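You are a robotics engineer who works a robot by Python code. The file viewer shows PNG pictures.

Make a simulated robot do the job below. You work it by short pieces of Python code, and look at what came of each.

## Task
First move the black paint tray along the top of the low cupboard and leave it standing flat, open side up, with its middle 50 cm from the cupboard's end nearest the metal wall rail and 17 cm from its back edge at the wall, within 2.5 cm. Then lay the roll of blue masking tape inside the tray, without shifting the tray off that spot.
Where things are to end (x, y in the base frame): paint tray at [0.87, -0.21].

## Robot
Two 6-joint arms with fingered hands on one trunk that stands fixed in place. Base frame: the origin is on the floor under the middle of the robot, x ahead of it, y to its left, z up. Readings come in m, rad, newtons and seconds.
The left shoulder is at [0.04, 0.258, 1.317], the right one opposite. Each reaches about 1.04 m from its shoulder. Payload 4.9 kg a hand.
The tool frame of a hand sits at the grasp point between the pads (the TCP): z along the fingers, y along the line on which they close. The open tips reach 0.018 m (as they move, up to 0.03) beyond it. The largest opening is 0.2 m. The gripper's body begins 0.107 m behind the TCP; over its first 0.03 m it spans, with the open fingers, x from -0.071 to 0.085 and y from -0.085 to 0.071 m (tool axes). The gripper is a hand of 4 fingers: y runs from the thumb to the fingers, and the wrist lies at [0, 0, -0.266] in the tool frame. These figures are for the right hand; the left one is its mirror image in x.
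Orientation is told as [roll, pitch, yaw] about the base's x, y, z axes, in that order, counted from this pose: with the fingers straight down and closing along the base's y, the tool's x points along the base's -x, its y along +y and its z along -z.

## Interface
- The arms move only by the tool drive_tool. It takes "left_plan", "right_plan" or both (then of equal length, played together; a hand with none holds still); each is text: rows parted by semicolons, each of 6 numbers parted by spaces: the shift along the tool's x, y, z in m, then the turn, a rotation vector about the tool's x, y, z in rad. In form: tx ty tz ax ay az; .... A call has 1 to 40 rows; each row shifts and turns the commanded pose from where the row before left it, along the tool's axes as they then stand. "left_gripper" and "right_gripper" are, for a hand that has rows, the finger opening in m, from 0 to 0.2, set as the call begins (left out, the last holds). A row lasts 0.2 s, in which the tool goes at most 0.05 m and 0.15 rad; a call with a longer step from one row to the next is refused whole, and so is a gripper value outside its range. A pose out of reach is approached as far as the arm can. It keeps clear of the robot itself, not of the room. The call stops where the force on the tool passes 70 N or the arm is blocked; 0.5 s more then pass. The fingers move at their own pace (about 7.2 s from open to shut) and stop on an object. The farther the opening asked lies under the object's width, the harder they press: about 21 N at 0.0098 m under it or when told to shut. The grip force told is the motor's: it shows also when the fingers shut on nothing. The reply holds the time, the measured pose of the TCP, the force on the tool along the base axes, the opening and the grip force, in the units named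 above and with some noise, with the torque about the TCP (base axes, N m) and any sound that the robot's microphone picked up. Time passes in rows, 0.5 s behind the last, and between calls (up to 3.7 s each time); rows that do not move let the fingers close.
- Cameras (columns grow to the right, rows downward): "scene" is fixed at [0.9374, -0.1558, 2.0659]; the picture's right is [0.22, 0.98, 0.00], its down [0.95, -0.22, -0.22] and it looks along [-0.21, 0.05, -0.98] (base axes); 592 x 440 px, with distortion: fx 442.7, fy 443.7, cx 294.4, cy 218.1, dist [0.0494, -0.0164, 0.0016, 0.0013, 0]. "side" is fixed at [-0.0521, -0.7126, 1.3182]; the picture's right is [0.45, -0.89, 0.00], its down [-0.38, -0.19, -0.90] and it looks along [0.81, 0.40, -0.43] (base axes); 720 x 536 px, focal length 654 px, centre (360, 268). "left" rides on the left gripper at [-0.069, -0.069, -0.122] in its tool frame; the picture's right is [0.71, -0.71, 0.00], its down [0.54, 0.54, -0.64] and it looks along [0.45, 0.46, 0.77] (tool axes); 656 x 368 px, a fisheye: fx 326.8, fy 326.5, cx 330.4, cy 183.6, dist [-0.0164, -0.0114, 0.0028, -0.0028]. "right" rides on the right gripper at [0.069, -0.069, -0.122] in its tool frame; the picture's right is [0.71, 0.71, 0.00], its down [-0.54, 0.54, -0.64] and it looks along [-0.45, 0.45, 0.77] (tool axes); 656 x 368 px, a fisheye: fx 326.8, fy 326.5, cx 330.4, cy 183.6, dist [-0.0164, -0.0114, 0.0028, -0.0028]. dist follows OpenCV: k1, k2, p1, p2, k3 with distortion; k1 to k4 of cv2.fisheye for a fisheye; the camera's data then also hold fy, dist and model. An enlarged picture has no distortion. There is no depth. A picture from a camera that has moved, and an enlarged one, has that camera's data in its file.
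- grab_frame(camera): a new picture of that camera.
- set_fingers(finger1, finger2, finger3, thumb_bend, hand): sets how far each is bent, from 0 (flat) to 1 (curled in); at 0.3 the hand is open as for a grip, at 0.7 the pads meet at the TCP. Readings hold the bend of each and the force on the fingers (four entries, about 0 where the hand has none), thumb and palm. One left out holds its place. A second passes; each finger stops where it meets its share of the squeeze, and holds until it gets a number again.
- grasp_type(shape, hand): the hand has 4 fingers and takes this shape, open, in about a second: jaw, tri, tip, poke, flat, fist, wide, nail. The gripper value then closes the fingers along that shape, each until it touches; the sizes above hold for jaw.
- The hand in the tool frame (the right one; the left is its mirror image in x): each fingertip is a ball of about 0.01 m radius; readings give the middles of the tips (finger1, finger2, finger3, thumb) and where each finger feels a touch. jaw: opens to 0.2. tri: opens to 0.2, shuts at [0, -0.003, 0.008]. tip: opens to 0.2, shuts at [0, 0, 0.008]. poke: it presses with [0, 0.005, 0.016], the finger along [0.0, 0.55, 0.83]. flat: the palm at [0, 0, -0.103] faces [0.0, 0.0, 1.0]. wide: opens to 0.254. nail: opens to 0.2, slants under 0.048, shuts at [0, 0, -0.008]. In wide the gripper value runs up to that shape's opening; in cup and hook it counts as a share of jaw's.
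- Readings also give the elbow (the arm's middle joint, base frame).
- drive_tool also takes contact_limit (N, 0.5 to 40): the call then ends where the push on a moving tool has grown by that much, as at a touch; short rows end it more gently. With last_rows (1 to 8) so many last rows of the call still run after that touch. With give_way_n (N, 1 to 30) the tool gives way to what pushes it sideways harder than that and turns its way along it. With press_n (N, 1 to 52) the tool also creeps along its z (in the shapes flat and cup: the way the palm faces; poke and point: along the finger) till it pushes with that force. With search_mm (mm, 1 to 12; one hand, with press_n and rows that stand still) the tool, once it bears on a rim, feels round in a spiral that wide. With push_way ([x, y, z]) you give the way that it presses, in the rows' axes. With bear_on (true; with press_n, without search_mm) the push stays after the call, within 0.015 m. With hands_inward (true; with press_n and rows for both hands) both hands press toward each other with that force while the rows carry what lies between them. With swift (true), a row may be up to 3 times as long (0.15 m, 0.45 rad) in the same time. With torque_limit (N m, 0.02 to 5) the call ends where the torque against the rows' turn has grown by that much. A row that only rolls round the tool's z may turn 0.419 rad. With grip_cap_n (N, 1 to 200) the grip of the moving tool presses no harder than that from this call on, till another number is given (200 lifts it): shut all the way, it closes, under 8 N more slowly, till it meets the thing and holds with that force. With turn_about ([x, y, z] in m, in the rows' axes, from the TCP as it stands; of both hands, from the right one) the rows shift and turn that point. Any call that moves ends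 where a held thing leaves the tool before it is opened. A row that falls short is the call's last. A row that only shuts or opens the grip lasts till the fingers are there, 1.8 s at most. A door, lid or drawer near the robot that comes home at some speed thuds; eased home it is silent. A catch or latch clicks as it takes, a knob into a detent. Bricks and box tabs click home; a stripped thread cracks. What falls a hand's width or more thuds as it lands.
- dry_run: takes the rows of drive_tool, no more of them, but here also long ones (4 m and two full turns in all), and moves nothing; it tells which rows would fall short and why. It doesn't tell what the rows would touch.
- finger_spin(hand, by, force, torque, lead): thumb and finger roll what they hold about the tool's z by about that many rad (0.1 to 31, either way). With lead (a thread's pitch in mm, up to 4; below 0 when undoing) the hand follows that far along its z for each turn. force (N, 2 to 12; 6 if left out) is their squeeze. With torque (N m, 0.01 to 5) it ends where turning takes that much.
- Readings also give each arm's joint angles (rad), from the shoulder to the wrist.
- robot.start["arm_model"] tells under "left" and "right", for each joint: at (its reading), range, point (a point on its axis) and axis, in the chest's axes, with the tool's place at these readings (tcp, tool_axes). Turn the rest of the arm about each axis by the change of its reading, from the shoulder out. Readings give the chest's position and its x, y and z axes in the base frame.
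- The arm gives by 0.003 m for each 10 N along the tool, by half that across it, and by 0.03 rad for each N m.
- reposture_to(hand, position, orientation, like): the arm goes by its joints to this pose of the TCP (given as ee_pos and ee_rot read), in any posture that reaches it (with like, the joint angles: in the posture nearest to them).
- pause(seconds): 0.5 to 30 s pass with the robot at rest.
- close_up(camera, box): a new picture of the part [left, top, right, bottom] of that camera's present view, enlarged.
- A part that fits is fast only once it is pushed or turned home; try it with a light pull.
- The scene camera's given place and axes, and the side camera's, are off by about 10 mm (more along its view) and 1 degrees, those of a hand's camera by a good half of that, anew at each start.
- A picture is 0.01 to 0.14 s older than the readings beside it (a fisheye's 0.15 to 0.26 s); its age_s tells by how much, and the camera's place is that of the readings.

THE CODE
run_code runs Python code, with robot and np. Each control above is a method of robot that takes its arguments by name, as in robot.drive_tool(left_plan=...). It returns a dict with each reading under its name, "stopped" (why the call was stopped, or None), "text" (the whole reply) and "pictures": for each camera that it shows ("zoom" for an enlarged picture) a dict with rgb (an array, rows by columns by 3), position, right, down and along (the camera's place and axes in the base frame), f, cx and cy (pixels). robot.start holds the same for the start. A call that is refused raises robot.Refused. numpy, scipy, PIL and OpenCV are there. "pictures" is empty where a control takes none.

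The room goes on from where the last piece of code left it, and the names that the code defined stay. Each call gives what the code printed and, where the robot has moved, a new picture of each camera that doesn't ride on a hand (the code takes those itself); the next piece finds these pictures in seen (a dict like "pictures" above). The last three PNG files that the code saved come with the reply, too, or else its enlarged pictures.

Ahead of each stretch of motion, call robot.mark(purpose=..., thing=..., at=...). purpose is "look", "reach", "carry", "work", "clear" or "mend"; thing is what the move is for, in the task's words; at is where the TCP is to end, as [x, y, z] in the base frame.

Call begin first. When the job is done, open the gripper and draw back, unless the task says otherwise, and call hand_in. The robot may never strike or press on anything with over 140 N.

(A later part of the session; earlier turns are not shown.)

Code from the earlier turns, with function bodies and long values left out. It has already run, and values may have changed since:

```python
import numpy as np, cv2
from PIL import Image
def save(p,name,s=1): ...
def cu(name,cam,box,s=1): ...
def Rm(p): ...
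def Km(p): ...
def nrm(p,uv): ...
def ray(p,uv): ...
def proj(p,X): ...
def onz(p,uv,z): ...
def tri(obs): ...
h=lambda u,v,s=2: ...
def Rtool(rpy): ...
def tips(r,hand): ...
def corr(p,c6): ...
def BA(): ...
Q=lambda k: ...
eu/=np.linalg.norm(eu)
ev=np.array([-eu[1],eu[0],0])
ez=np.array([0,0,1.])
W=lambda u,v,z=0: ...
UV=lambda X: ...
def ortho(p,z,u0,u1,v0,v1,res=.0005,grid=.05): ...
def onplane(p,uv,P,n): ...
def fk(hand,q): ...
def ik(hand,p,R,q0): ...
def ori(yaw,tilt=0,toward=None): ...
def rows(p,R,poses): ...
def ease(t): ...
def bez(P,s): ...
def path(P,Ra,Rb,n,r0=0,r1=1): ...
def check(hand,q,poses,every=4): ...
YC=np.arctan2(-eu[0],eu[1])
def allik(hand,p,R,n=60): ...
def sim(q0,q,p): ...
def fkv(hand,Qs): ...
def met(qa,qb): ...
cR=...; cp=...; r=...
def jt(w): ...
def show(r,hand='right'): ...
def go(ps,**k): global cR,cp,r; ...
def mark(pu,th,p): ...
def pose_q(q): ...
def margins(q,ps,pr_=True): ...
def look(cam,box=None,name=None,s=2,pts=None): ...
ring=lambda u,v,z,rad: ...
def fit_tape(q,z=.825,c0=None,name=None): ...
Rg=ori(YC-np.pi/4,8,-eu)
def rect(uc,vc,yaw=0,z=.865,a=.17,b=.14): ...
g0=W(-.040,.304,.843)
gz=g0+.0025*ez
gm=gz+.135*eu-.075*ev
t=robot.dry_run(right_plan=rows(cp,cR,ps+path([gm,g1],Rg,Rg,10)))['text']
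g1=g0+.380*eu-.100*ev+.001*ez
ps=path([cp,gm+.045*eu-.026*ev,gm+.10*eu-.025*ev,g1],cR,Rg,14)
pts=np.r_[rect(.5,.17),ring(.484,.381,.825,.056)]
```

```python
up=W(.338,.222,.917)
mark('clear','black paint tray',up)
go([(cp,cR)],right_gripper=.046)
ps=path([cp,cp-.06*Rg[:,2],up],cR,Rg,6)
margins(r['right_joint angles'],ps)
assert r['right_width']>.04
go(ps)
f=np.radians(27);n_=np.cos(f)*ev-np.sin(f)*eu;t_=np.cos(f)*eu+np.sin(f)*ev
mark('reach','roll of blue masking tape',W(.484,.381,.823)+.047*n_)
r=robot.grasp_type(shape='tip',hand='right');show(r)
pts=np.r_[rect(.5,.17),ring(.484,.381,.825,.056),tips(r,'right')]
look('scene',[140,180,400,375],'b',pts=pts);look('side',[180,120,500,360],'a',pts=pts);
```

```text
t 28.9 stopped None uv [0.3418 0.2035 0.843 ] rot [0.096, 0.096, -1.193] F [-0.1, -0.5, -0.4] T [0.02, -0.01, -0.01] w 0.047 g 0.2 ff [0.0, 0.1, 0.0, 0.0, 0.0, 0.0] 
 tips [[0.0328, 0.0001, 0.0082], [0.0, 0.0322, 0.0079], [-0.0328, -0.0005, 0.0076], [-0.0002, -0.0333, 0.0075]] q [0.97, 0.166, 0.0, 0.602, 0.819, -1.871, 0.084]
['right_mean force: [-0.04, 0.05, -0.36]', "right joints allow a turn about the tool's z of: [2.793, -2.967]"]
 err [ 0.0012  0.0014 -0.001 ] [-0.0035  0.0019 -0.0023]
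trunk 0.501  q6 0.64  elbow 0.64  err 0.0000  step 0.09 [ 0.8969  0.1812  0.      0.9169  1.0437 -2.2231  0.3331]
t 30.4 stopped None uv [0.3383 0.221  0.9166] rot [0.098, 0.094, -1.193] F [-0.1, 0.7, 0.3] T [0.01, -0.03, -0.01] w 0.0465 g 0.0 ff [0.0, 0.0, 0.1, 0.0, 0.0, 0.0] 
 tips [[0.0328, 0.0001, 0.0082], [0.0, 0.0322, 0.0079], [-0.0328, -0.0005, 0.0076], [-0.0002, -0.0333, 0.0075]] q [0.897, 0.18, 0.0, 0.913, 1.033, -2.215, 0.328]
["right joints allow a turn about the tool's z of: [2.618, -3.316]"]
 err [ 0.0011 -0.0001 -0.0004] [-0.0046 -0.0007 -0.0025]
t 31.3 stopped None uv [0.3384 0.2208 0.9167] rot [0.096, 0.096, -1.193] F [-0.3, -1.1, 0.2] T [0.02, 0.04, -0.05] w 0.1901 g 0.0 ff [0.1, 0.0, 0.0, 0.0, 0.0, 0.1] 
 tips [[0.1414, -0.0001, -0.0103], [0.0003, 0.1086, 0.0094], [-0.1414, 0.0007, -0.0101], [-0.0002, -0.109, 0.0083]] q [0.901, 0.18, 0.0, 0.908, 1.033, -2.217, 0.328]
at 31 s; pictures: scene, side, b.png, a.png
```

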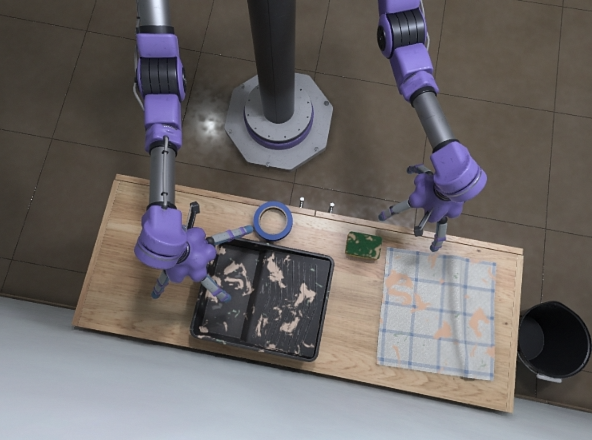

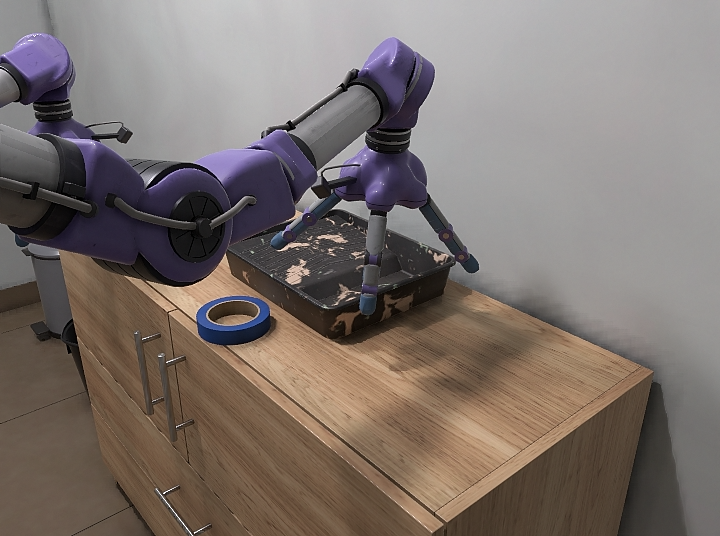

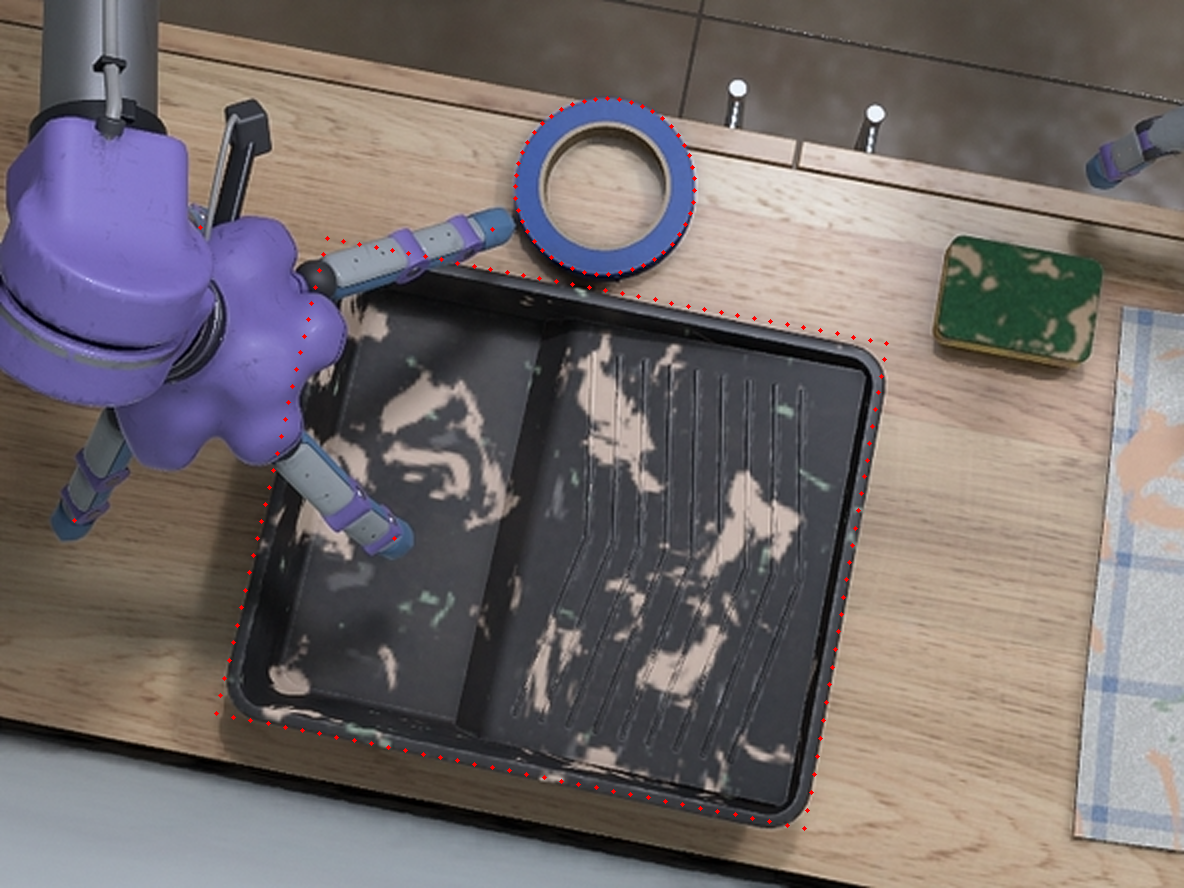

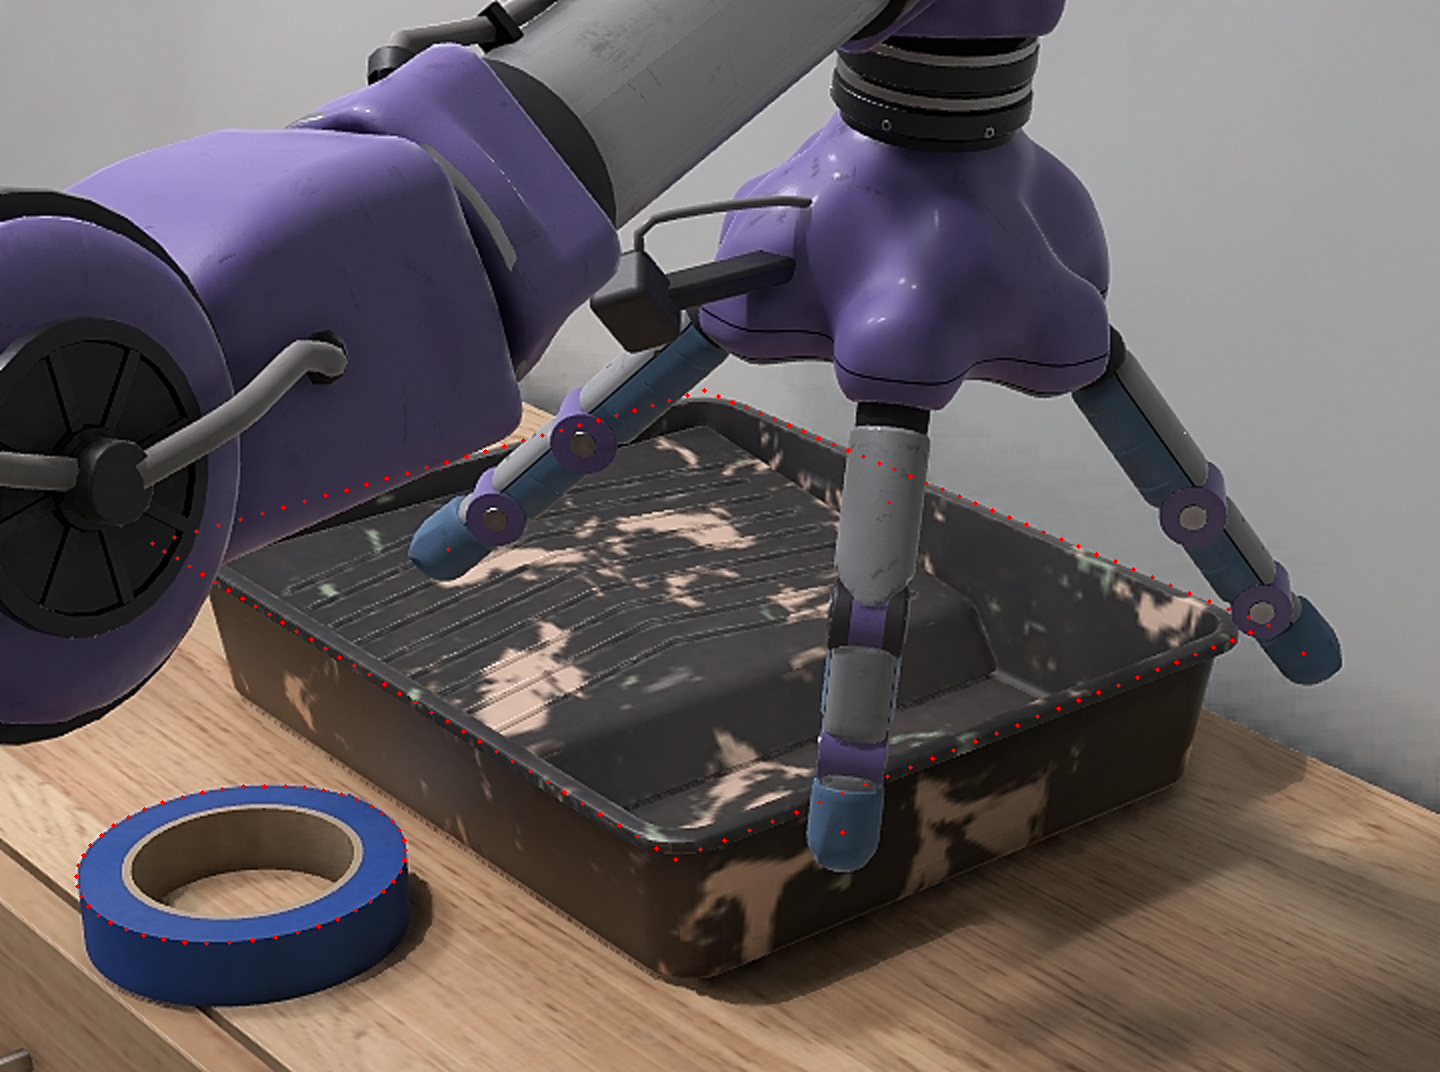

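```python
Rt=ori(YC-np.pi/2+f,np.hypot(7,1),-7*t_+1*n_)
t0=W(.484,.381,.8155)+.047*n_-.008*Rt[:,2]
tpre=t0+.033*ez
ps=path([cp,W(.42,.36,.935),tpre+.06*ez,tpre],cR,Rt,23,0,.7)
margins(r['right_joint angles'],ps+[(t0,Rt)])
def tt(w):
    a=w/2+.01;return np.array([[.143,0,-.011],[0,a,.008],[-.143,0,-.011],[0,-a,.008]])
for i,(p,R) in enumerate(ps+[(t0,Rt)]):
    if i>=10 and i%2: print(i,UV(p+tt(max(.05,.2-.0278*.2*i))@R.T)[1:3].ravel())
t=robot.dry_run(right_plan=rows(cp,cR,ps+[(t0,Rt)]))['text'];print(t)
```

```text
trunk 0.023  q6 0.13  elbow 0.93  err 0.0000  step 0.14 [ 0.4406 -0.1729  0.      1.4334  0.8508 -2.3672  0.8877]
11 [0.4749 0.3116 0.9084 0.3103 0.3089 0.9077]
13 [0.4827 0.3354 0.897  0.3206 0.3336 0.897 ]
15 [0.4875 0.3527 0.8835 0.3279 0.3482 0.8838]
17 [0.4892 0.3642 0.8696 0.3322 0.3548 0.8699]
19 [0.4883 0.3715 0.8576 0.3338 0.3571 0.858 ]
21 [0.486  0.3769 0.8504 0.3341 0.3575 0.8509]
23 [0.4835 0.3818 0.8163 0.3341 0.3575 0.8169]
every row is in reach
right fingertips at the last pose, as now bent (base frame): [[0.609, -0.004, 0.853], [0.727, -0.139, 0.817], [0.627, -0.289, 0.816], [0.508, -0.152, 0.813]]
at 31 s; pictures: scene, side
```

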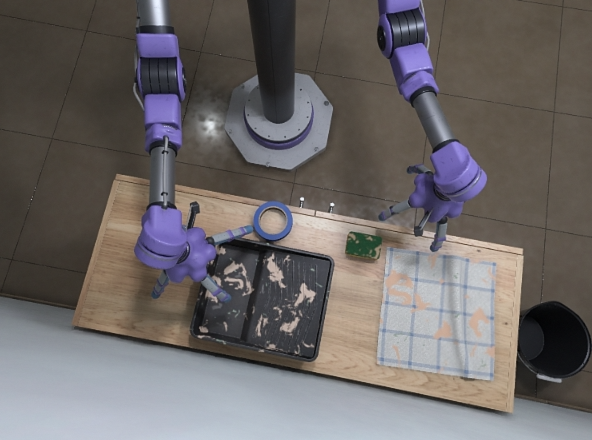

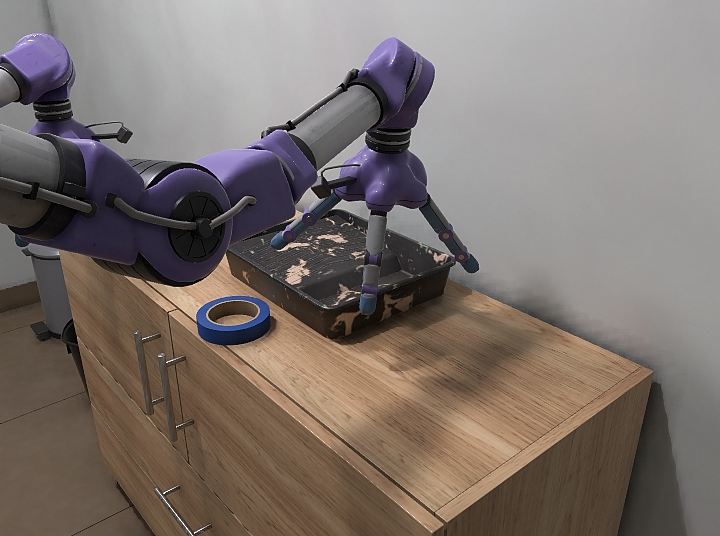

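```python
mark('reach','roll of blue masking tape',t0);go(ps,right_gripper=.045)
pts=np.r_[rect(.5,.17),ring(.484,.381,.825,.056),tips(r,'right')]
look('scene',[140,150,400,375],'b',pts=pts);look('right',None,'a',pts=pts);print(UV(tips(r,'right')))
```

```text
t 36.3 stopped None uv [0.4625 0.4218 0.8551] rot [0.02, 0.124, -1.505] F [1.2, -0.1, -0.4] T [-0.01, -0.04, 0.03] w 0.0452 g 0.1 ff [0.0, 0.0, 0.0, 0.0, 0.1, 0.0] 
 tips [[0.1454, 0.0003, -0.0135], [0.0003, 0.0321, 0.0088], [-0.1459, -0.0003, -0.0131], [0.0002, -0.0315, 0.0076]] q [0.463, -0.18, 0.0, 1.485, 0.948, -2.503, 0.988]
["right joints allow a turn about the tool's z of: [1.92, -4.014]"]
 err [ 0.001   0.0004 -0.0013] [ 0.002  -0.0023  0.0031]
[[0.5893 0.4871 0.8865]
 [0.4784 0.3937 0.847 ]
 [0.3321 0.3552 0.85  ]
 [0.4492 0.4502 0.847 ]]
at 36 s; pictures: scene, side, b.png, a.png
```

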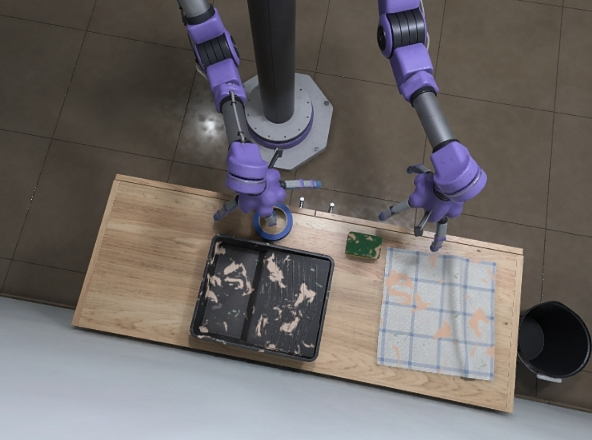

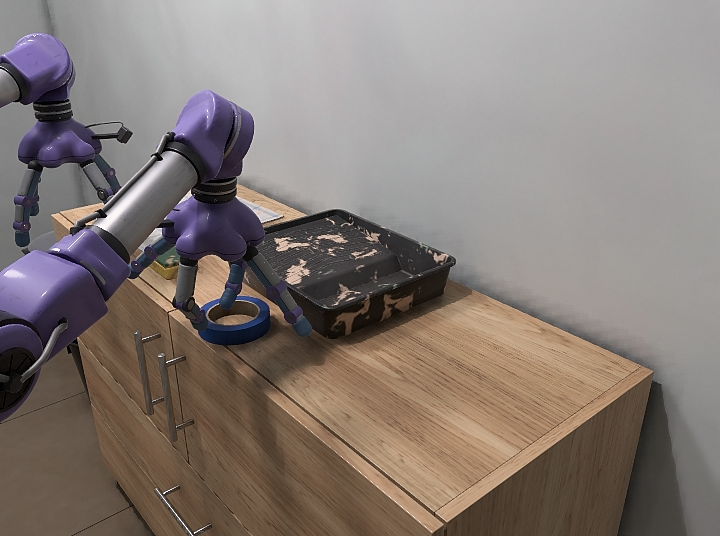

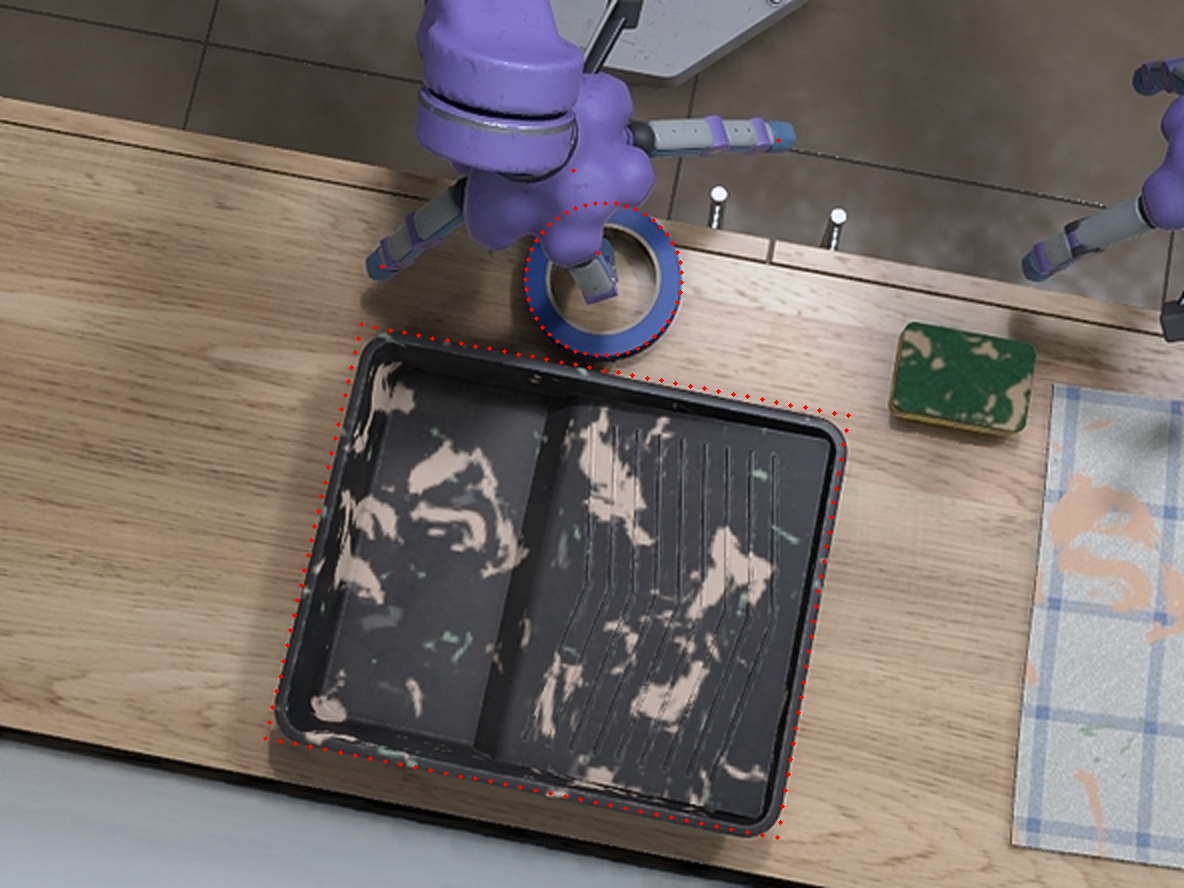

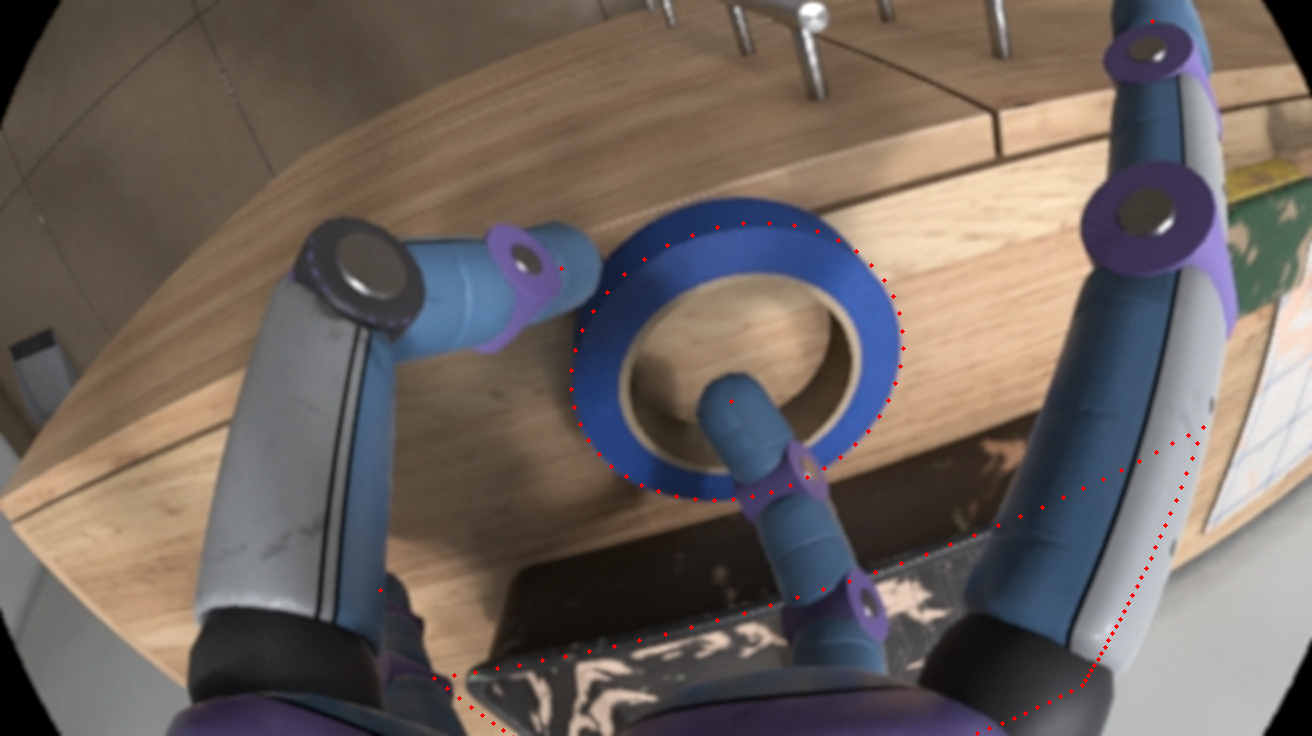

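```python
t0=t0-.001*eu+.0005*ev
mark('reach','roll of blue masking tape',t0)
go(path([cp,t0],cR,Rt,5))
if r['stopped'] is None and max(r['right_finger forces'])<1:
    go([(cp,cR)],right_gripper=0.)
print(UV(tips(r,'right')))
pts=np.r_[ring(.484,.381,.825,.056),tips(r,'right')]
qr0=look('right',None,'a',pts=pts);look('side',[150,240,350,390],'b',pts=pts)
qs=look('scene',[180,220,350,370])
Image.fromarray(np.hstack([ortho(qs,.8035,.30,.52,0,.34,.0004,.02),ortho(qs,.865,.30,.70,0,.34,.0004,.02)])).save('c.png')
rg=r
```

```text
t 37.6 stopped None uv [0.4605 0.4229 0.8234] rot [0.02, 0.124, -1.505] F [0.0, 0.2, -0.6] T [0.02, 0.01, -0.01] w 0.0452 g 0.0 ff [0.0, 0.1, 0.0, 0.1, 0.0, 0.1] 
 tips [[0.1454, 0.0003, -0.0135], [0.0003, 0.0321, 0.0088], [-0.1459, -0.0003, -0.0131], [0.0002, -0.0315, 0.0076]] q [0.433, -0.171, 0.0, 1.443, 0.853, -2.367, 0.883]
["right joints allow a turn about the tool's z of: [2.094, -3.84]"]
 err [ 0.0001 -0.0003 -0.    ] [ 0.002  -0.0023  0.0031]
t 39.7 stopped None uv [0.461  0.4229 0.8235] rot [0.02, 0.124, -1.505] F [-0.2, -0.3, 0.1] T [-0.14, -0.01, 0.02] w 0.0145 g 21.8 ff [0.0, 18.1, 0.6, 0.0, 18.1, 0.0] 
 tips [[0.131, -0.0001, -0.0017], [-0.0014, 0.0137, 0.0067], [-0.1321, -0.0003, -0.002], [0.0009, -0.0154, 0.0071]] q [0.435, -0.171, 0.0, 1.443, 0.853, -2.365, 0.881]
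['right_mean force: [-0.06, 0.07, -0.01]', 'right_touch: [-, [-0.0013, 0.008, 0.0072], [-0.1326, -0.0002, 0.0075], [0.0, -0.0087, 0.0062]]', "right joints allow a turn about the tool's z of: [2.094, -3.84]"]
 err [0.0003 0.0002 0.0001] [ 0.002  -0.0023  0.0031]
[[0.5763 0.4824 0.8414]
 [0.4668 0.4103 0.817 ]
 [0.3441 0.363  0.8091]
 [0.4556 0.4373 0.8163]]
at 40 s; pictures: scene, side, a.png, b.png, c.png
```

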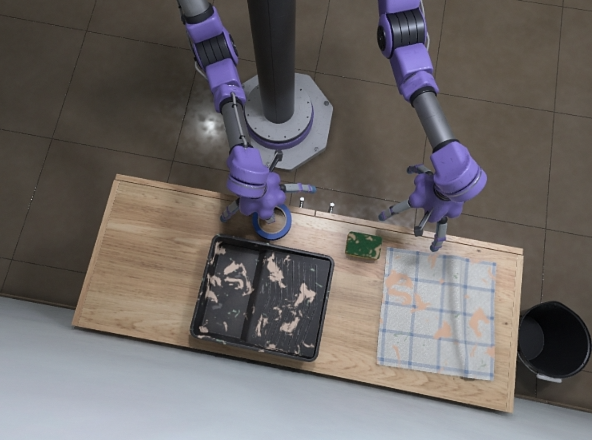

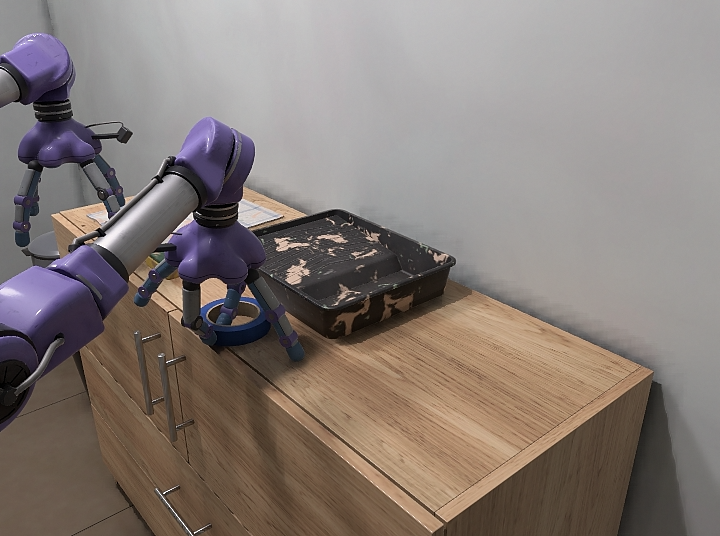

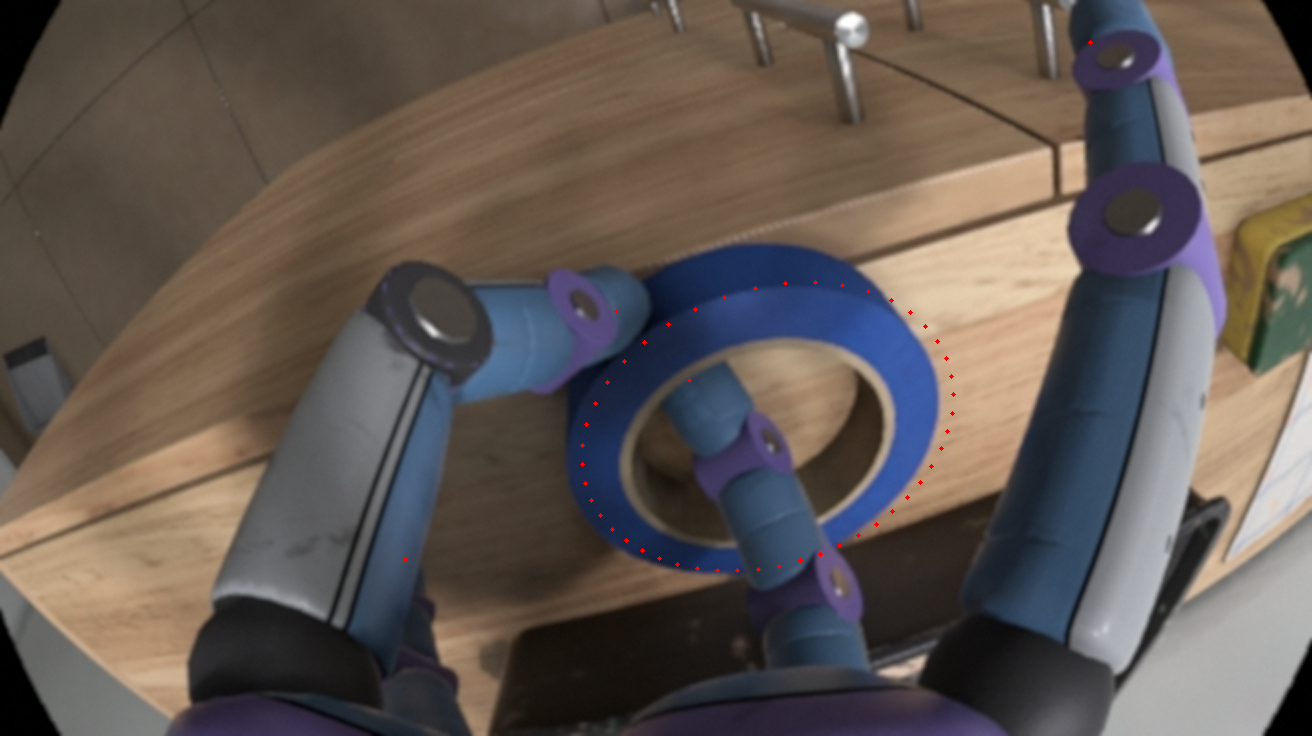

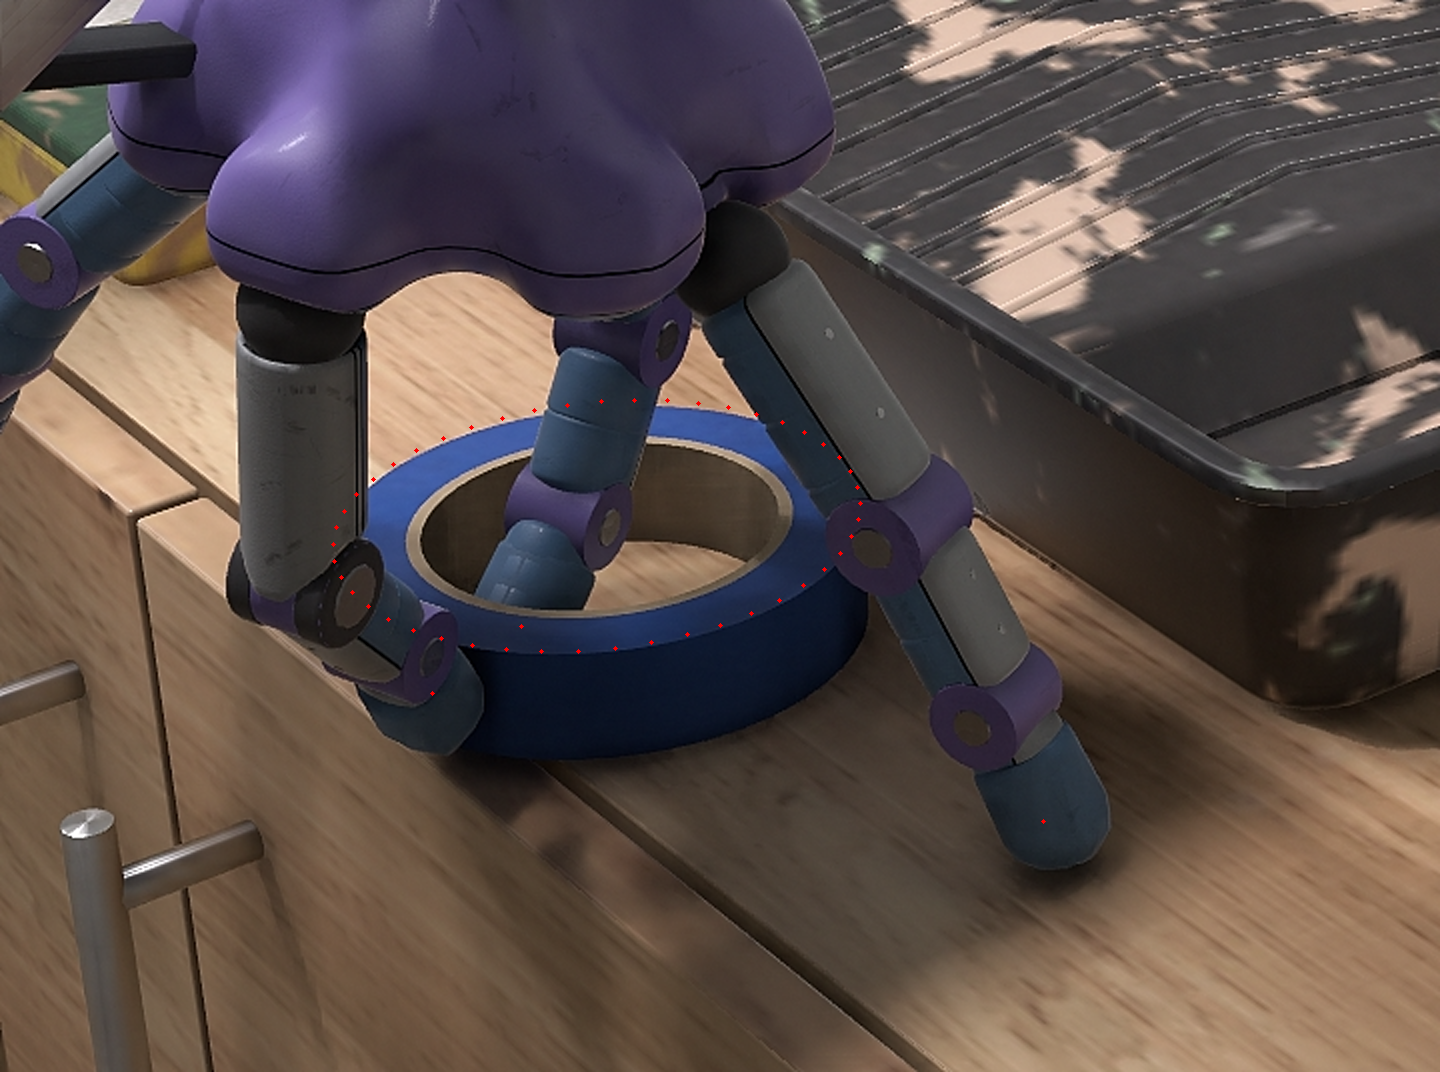

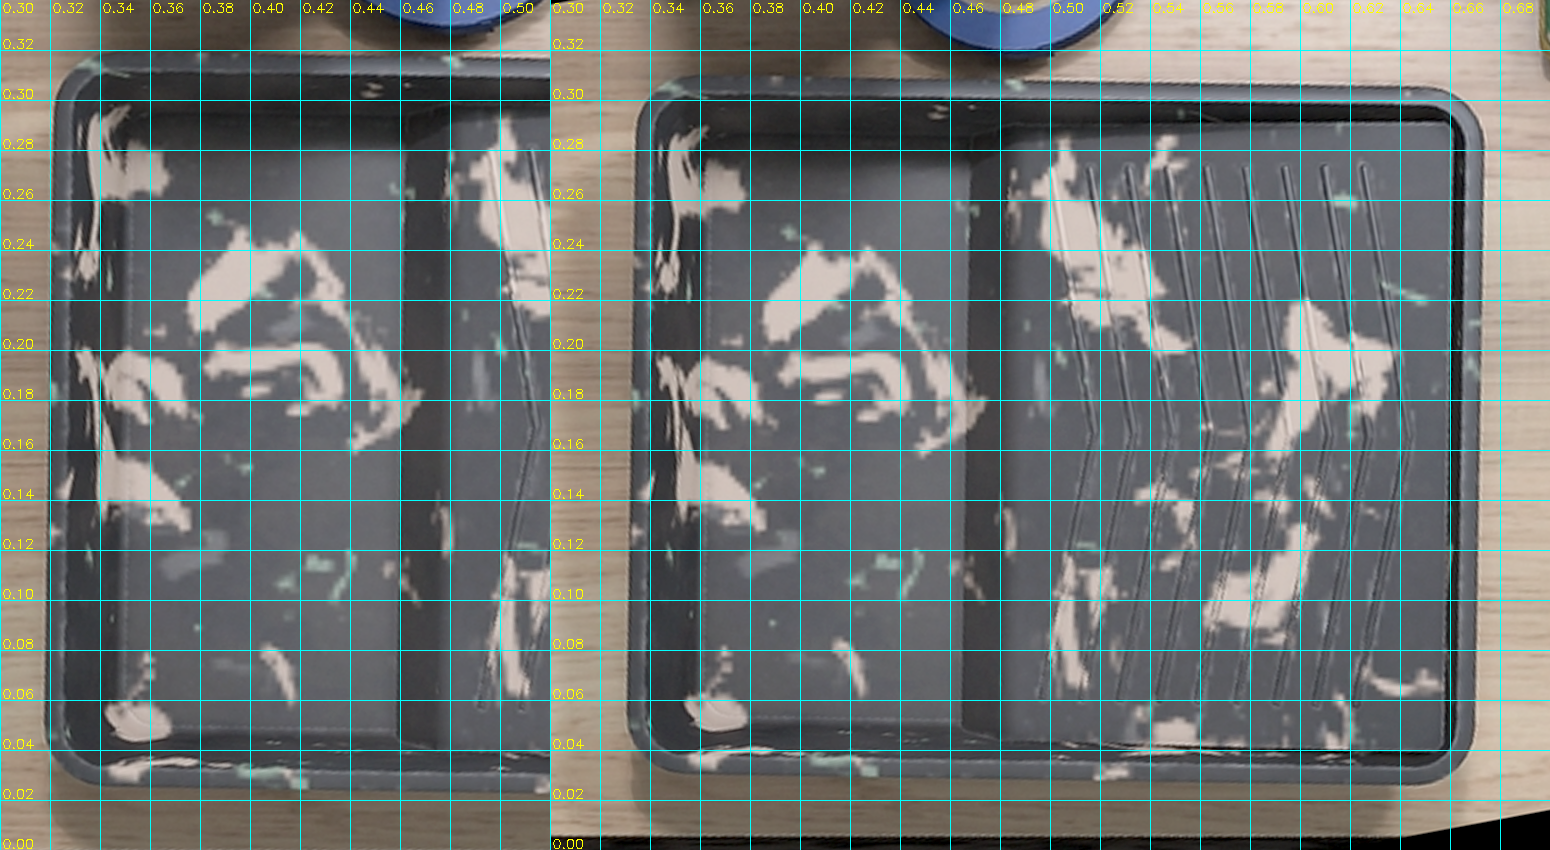

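```python
pg=np.array(rg['right_ee_pos']);Rgm=Rtool(rg['right_ee_rot'])
ct=(W(.4805,.3815,.8)-pg)@Rgm; nt=ez@Rgm; bt=(ring(.4805,.3815,.8,.056)-pg)@Rgm; tp=(ring(.4805,.3815,.825,.056)-pg)@Rgm
f2=np.radians(15);n2=np.cos(f2)*ev-np.sin(f2)*eu;t2=np.cos(f2)*eu+np.sin(f2)*ev
Rw=ori(YC-np.pi/2+f2,np.hypot(7,3),-7*t2+3*n2)
t1=W(.4055,.174,.8035)-Rw@ct;print(UV(t1),UV(t1+np.array(rg['right_fingertips'])@Rw.T))
wpre=t1+.072*ez
ps=path([cp,cp+.10*ez,W(.43,.43,.935),W(.39,.36,.93),W(.393,.22,.925),wpre+.03*ez,wpre],cR,Rw,20,.15,.7)
margins(r['right_joint angles'],ps+[(t1,Rw)])
for p,R in ps:
    B=UV(p+bt@R.T);print(UV(p),B[:,1].min().round(3),B[:,1].max().round(3),B[:,2].min().round(3))
t=robot.dry_run(right_plan=rows(cp,cR,ps+[(t1,Rw)]))['text'];print(t)
```

```text
[0.3951 0.2193 0.8255] [[0.5203 0.2535 0.8431]
 [0.3981 0.2056 0.8194]
 [0.2682 0.1853 0.8114]
 [0.393  0.2343 0.8178]]
trunk 0.025  q6 0.05  elbow 0.59  err 0.0000  step 0.26 [ 0.9601  0.0835  0.      0.5866  0.7256 -1.7945  0.6321]
[0.4607 0.4231 0.8277] 0.326 0.438 0.804
[0.4604 0.4231 0.8392] 0.326 0.438 0.815
[0.4591 0.4231 0.8553] 0.326 0.438 0.832
[0.4563 0.4225 0.873 ] 0.325 0.437 0.849
[0.4513 0.4201 0.8898] 0.322 0.434 0.866
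[0.4442 0.4142 0.9039] 0.316 0.428 0.88
[0.4354 0.4032 0.9146] 0.304 0.416 0.891
[0.4258 0.3861 0.9216] 0.287 0.399 0.898
[0.4165 0.3628 0.9255] 0.263 0.375 0.902
[0.4084 0.3351 0.927 ] 0.235 0.347 0.903
[0.4022 0.3057 0.9268] 0.205 0.317 0.903
[0.3981 0.278  0.9255] 0.177 0.289 0.902
[0.3958 0.2548 0.9233] 0.154 0.265 0.899
[0.3949 0.2379 0.9202] 0.137 0.248 0.896
[0.3947 0.2273 0.9164] 0.126 0.238 0.893
[0.3949 0.222  0.9118] 0.121 0.233 0.888
[0.395  0.2199 0.9068] 0.119 0.231 0.883
[0.3951 0.2194 0.9022] 0.118 0.23 0.878
[0.3951 0.2193 0.8988] 0.118 0.23 0.875
[0.3951 0.2193 0.8975] 0.118 0.23 0.874
every row is in reach
right fingertips at the last pose, as now bent (base frame): [[0.797, -0.16, 0.843], [0.792, -0.291, 0.819], [0.759, -0.418, 0.811], [0.764, -0.286, 0.818]]
at 40 s; pictures: scene, side
```

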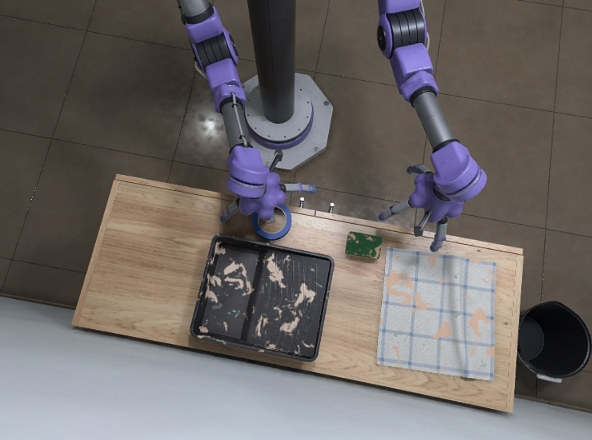

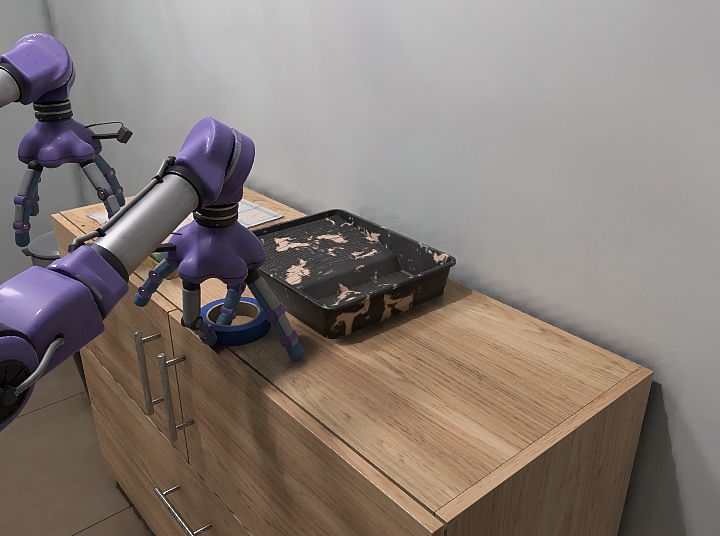

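```python
lp=W(.445,.422,.888);Rl_=ori(YC-np.pi/2+f,np.hypot(7,2.5),-7*t_+2.5*n_)
ps=path([cp,cp+.045*ez,lp],cR,Rl_,7,.2,1)
ps2=path([lp,W(.43,.415,.93),W(.40,.36,.92),W(.393,.22,.92),wpre+.02*ez,wpre],Rl_,Rw,14,0,.7)
margins(r['right_joint angles'],ps+ps2)
t=robot.dry_run(right_plan=rows(cp,cR,ps+ps2))['text'];print(t);assert t.startswith('every')
mark('carry','roll of blue masking tape',t1);go(ps)
def held(r,A): return np.array(r['right_ee_pos'])+A@Rtool(r['right_ee_rot']).T
pts=np.r_[held(r,tp),tips(r,'right')]
look('right',None,'a',pts=pts);look('side',[150,200,390,380],'b',pts=pts);
```

```text
trunk 0.025  q6 0.11  elbow 0.78  err 0.0000  step 0.15 [ 0.9551  0.0887  0.      0.776   0.8609 -2.0542  0.7906]
every row is in reach
right fingertips at the last pose, as now bent (base frame): [[0.797, -0.16, 0.915], [0.792, -0.291, 0.891], [0.759, -0.419, 0.883], [0.764, -0.286, 0.889]]
t 41.5 stopped None uv [0.4452 0.4222 0.8873] rot [0.041, 0.122, -1.511] F [0.7, -0.9, -1.0] T [0.01, 0.07, -0.04] w 0.0146 g 21.2 ff [0.1, 18.2, 0.0, 0.0, 18.2, 0.1] 
 tips [[0.116, 0.0002, 0.0066], [-0.0014, 0.0137, 0.0067], [-0.1159, 0.0005, 0.006], [0.0009, -0.0154, 0.0071]] q [0.461, -0.159, 0.0, 1.576, 1.089, -2.66, 1.114]
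['right_touch: [-, [-0.0009, 0.0077, 0.0072], -, [0.0002, -0.0078, 0.0067]]', "right joints allow a turn about the tool's z of: [1.92, -4.014]"]
 err [-0.0001  0.0002 -0.0007] [-0.0003  0.0028 -0.0039]
at 42 s; pictures: scene, side, a.png, b.png
```

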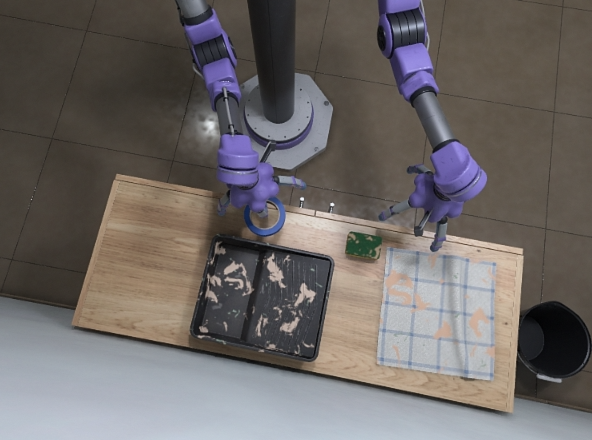

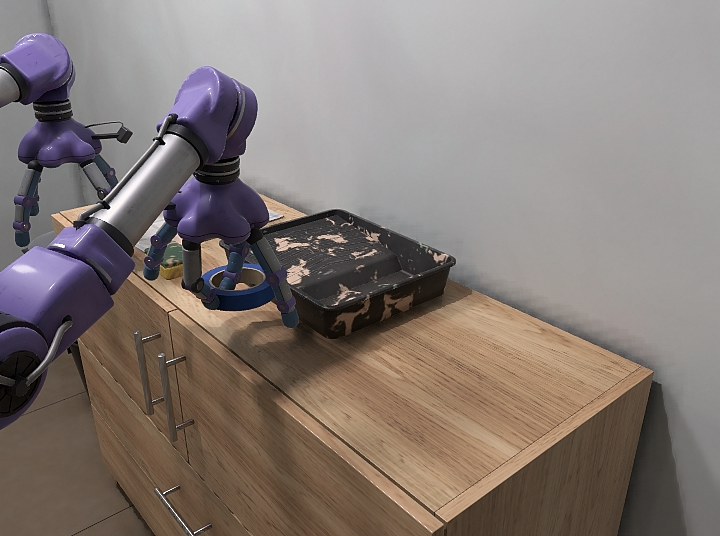

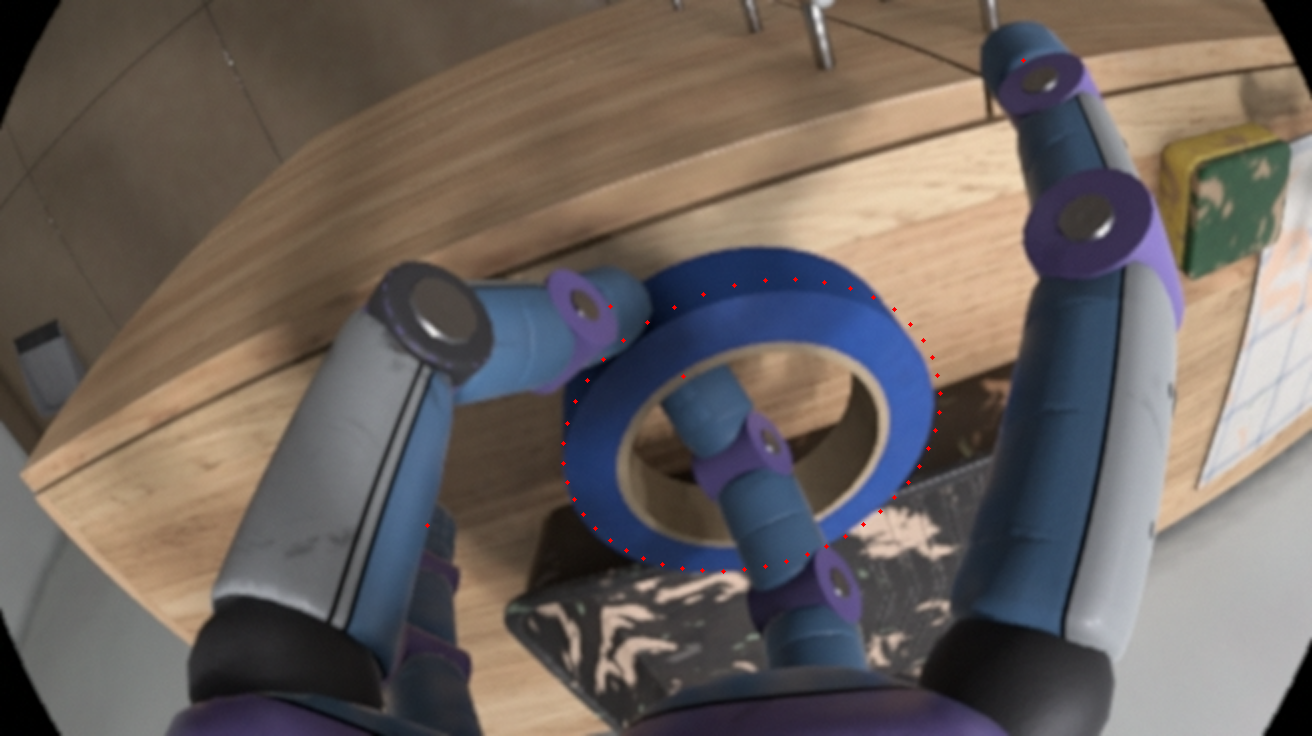

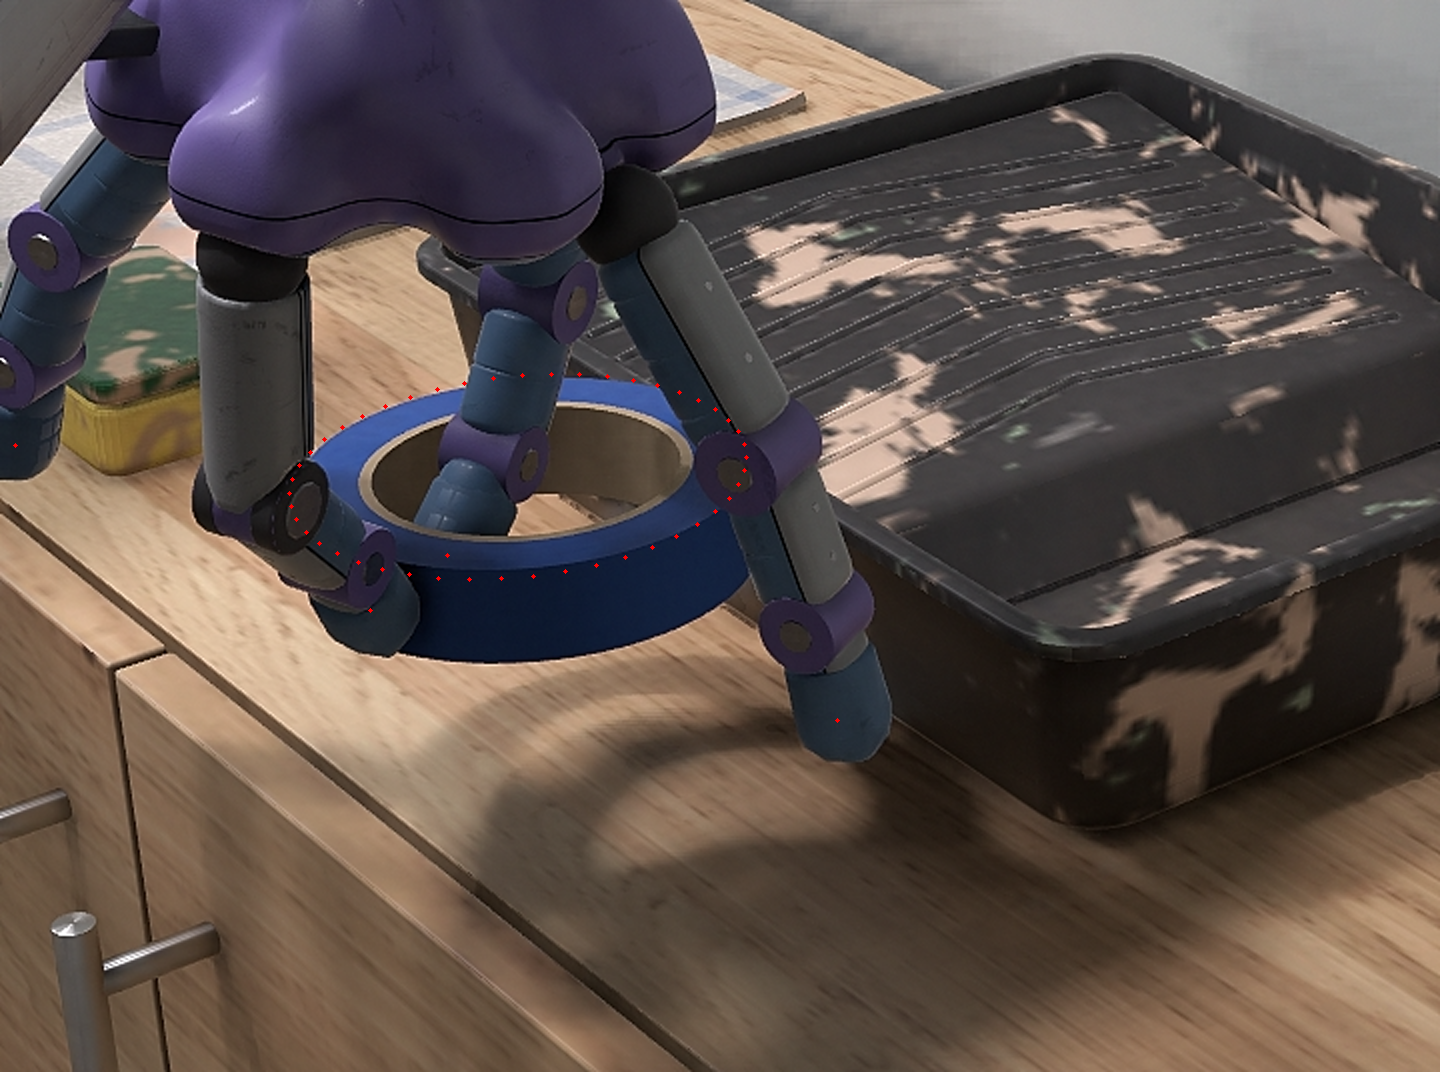

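```python
print(rg['right_bend'],r['right_bend'])
x=robot.grab_frame(camera='right');print(x['text']);print(x.keys())
look('right',None,'a',pts=tips(r,'right'));
```

```text
[0.15, 0.69, 0.15, 0.67] [0.26, 0.69, 0.26, 0.67]
taken
dict_keys(['stopped', 'text', 'taken', 'pictures'])
at 42 s; pictures: a.png
```

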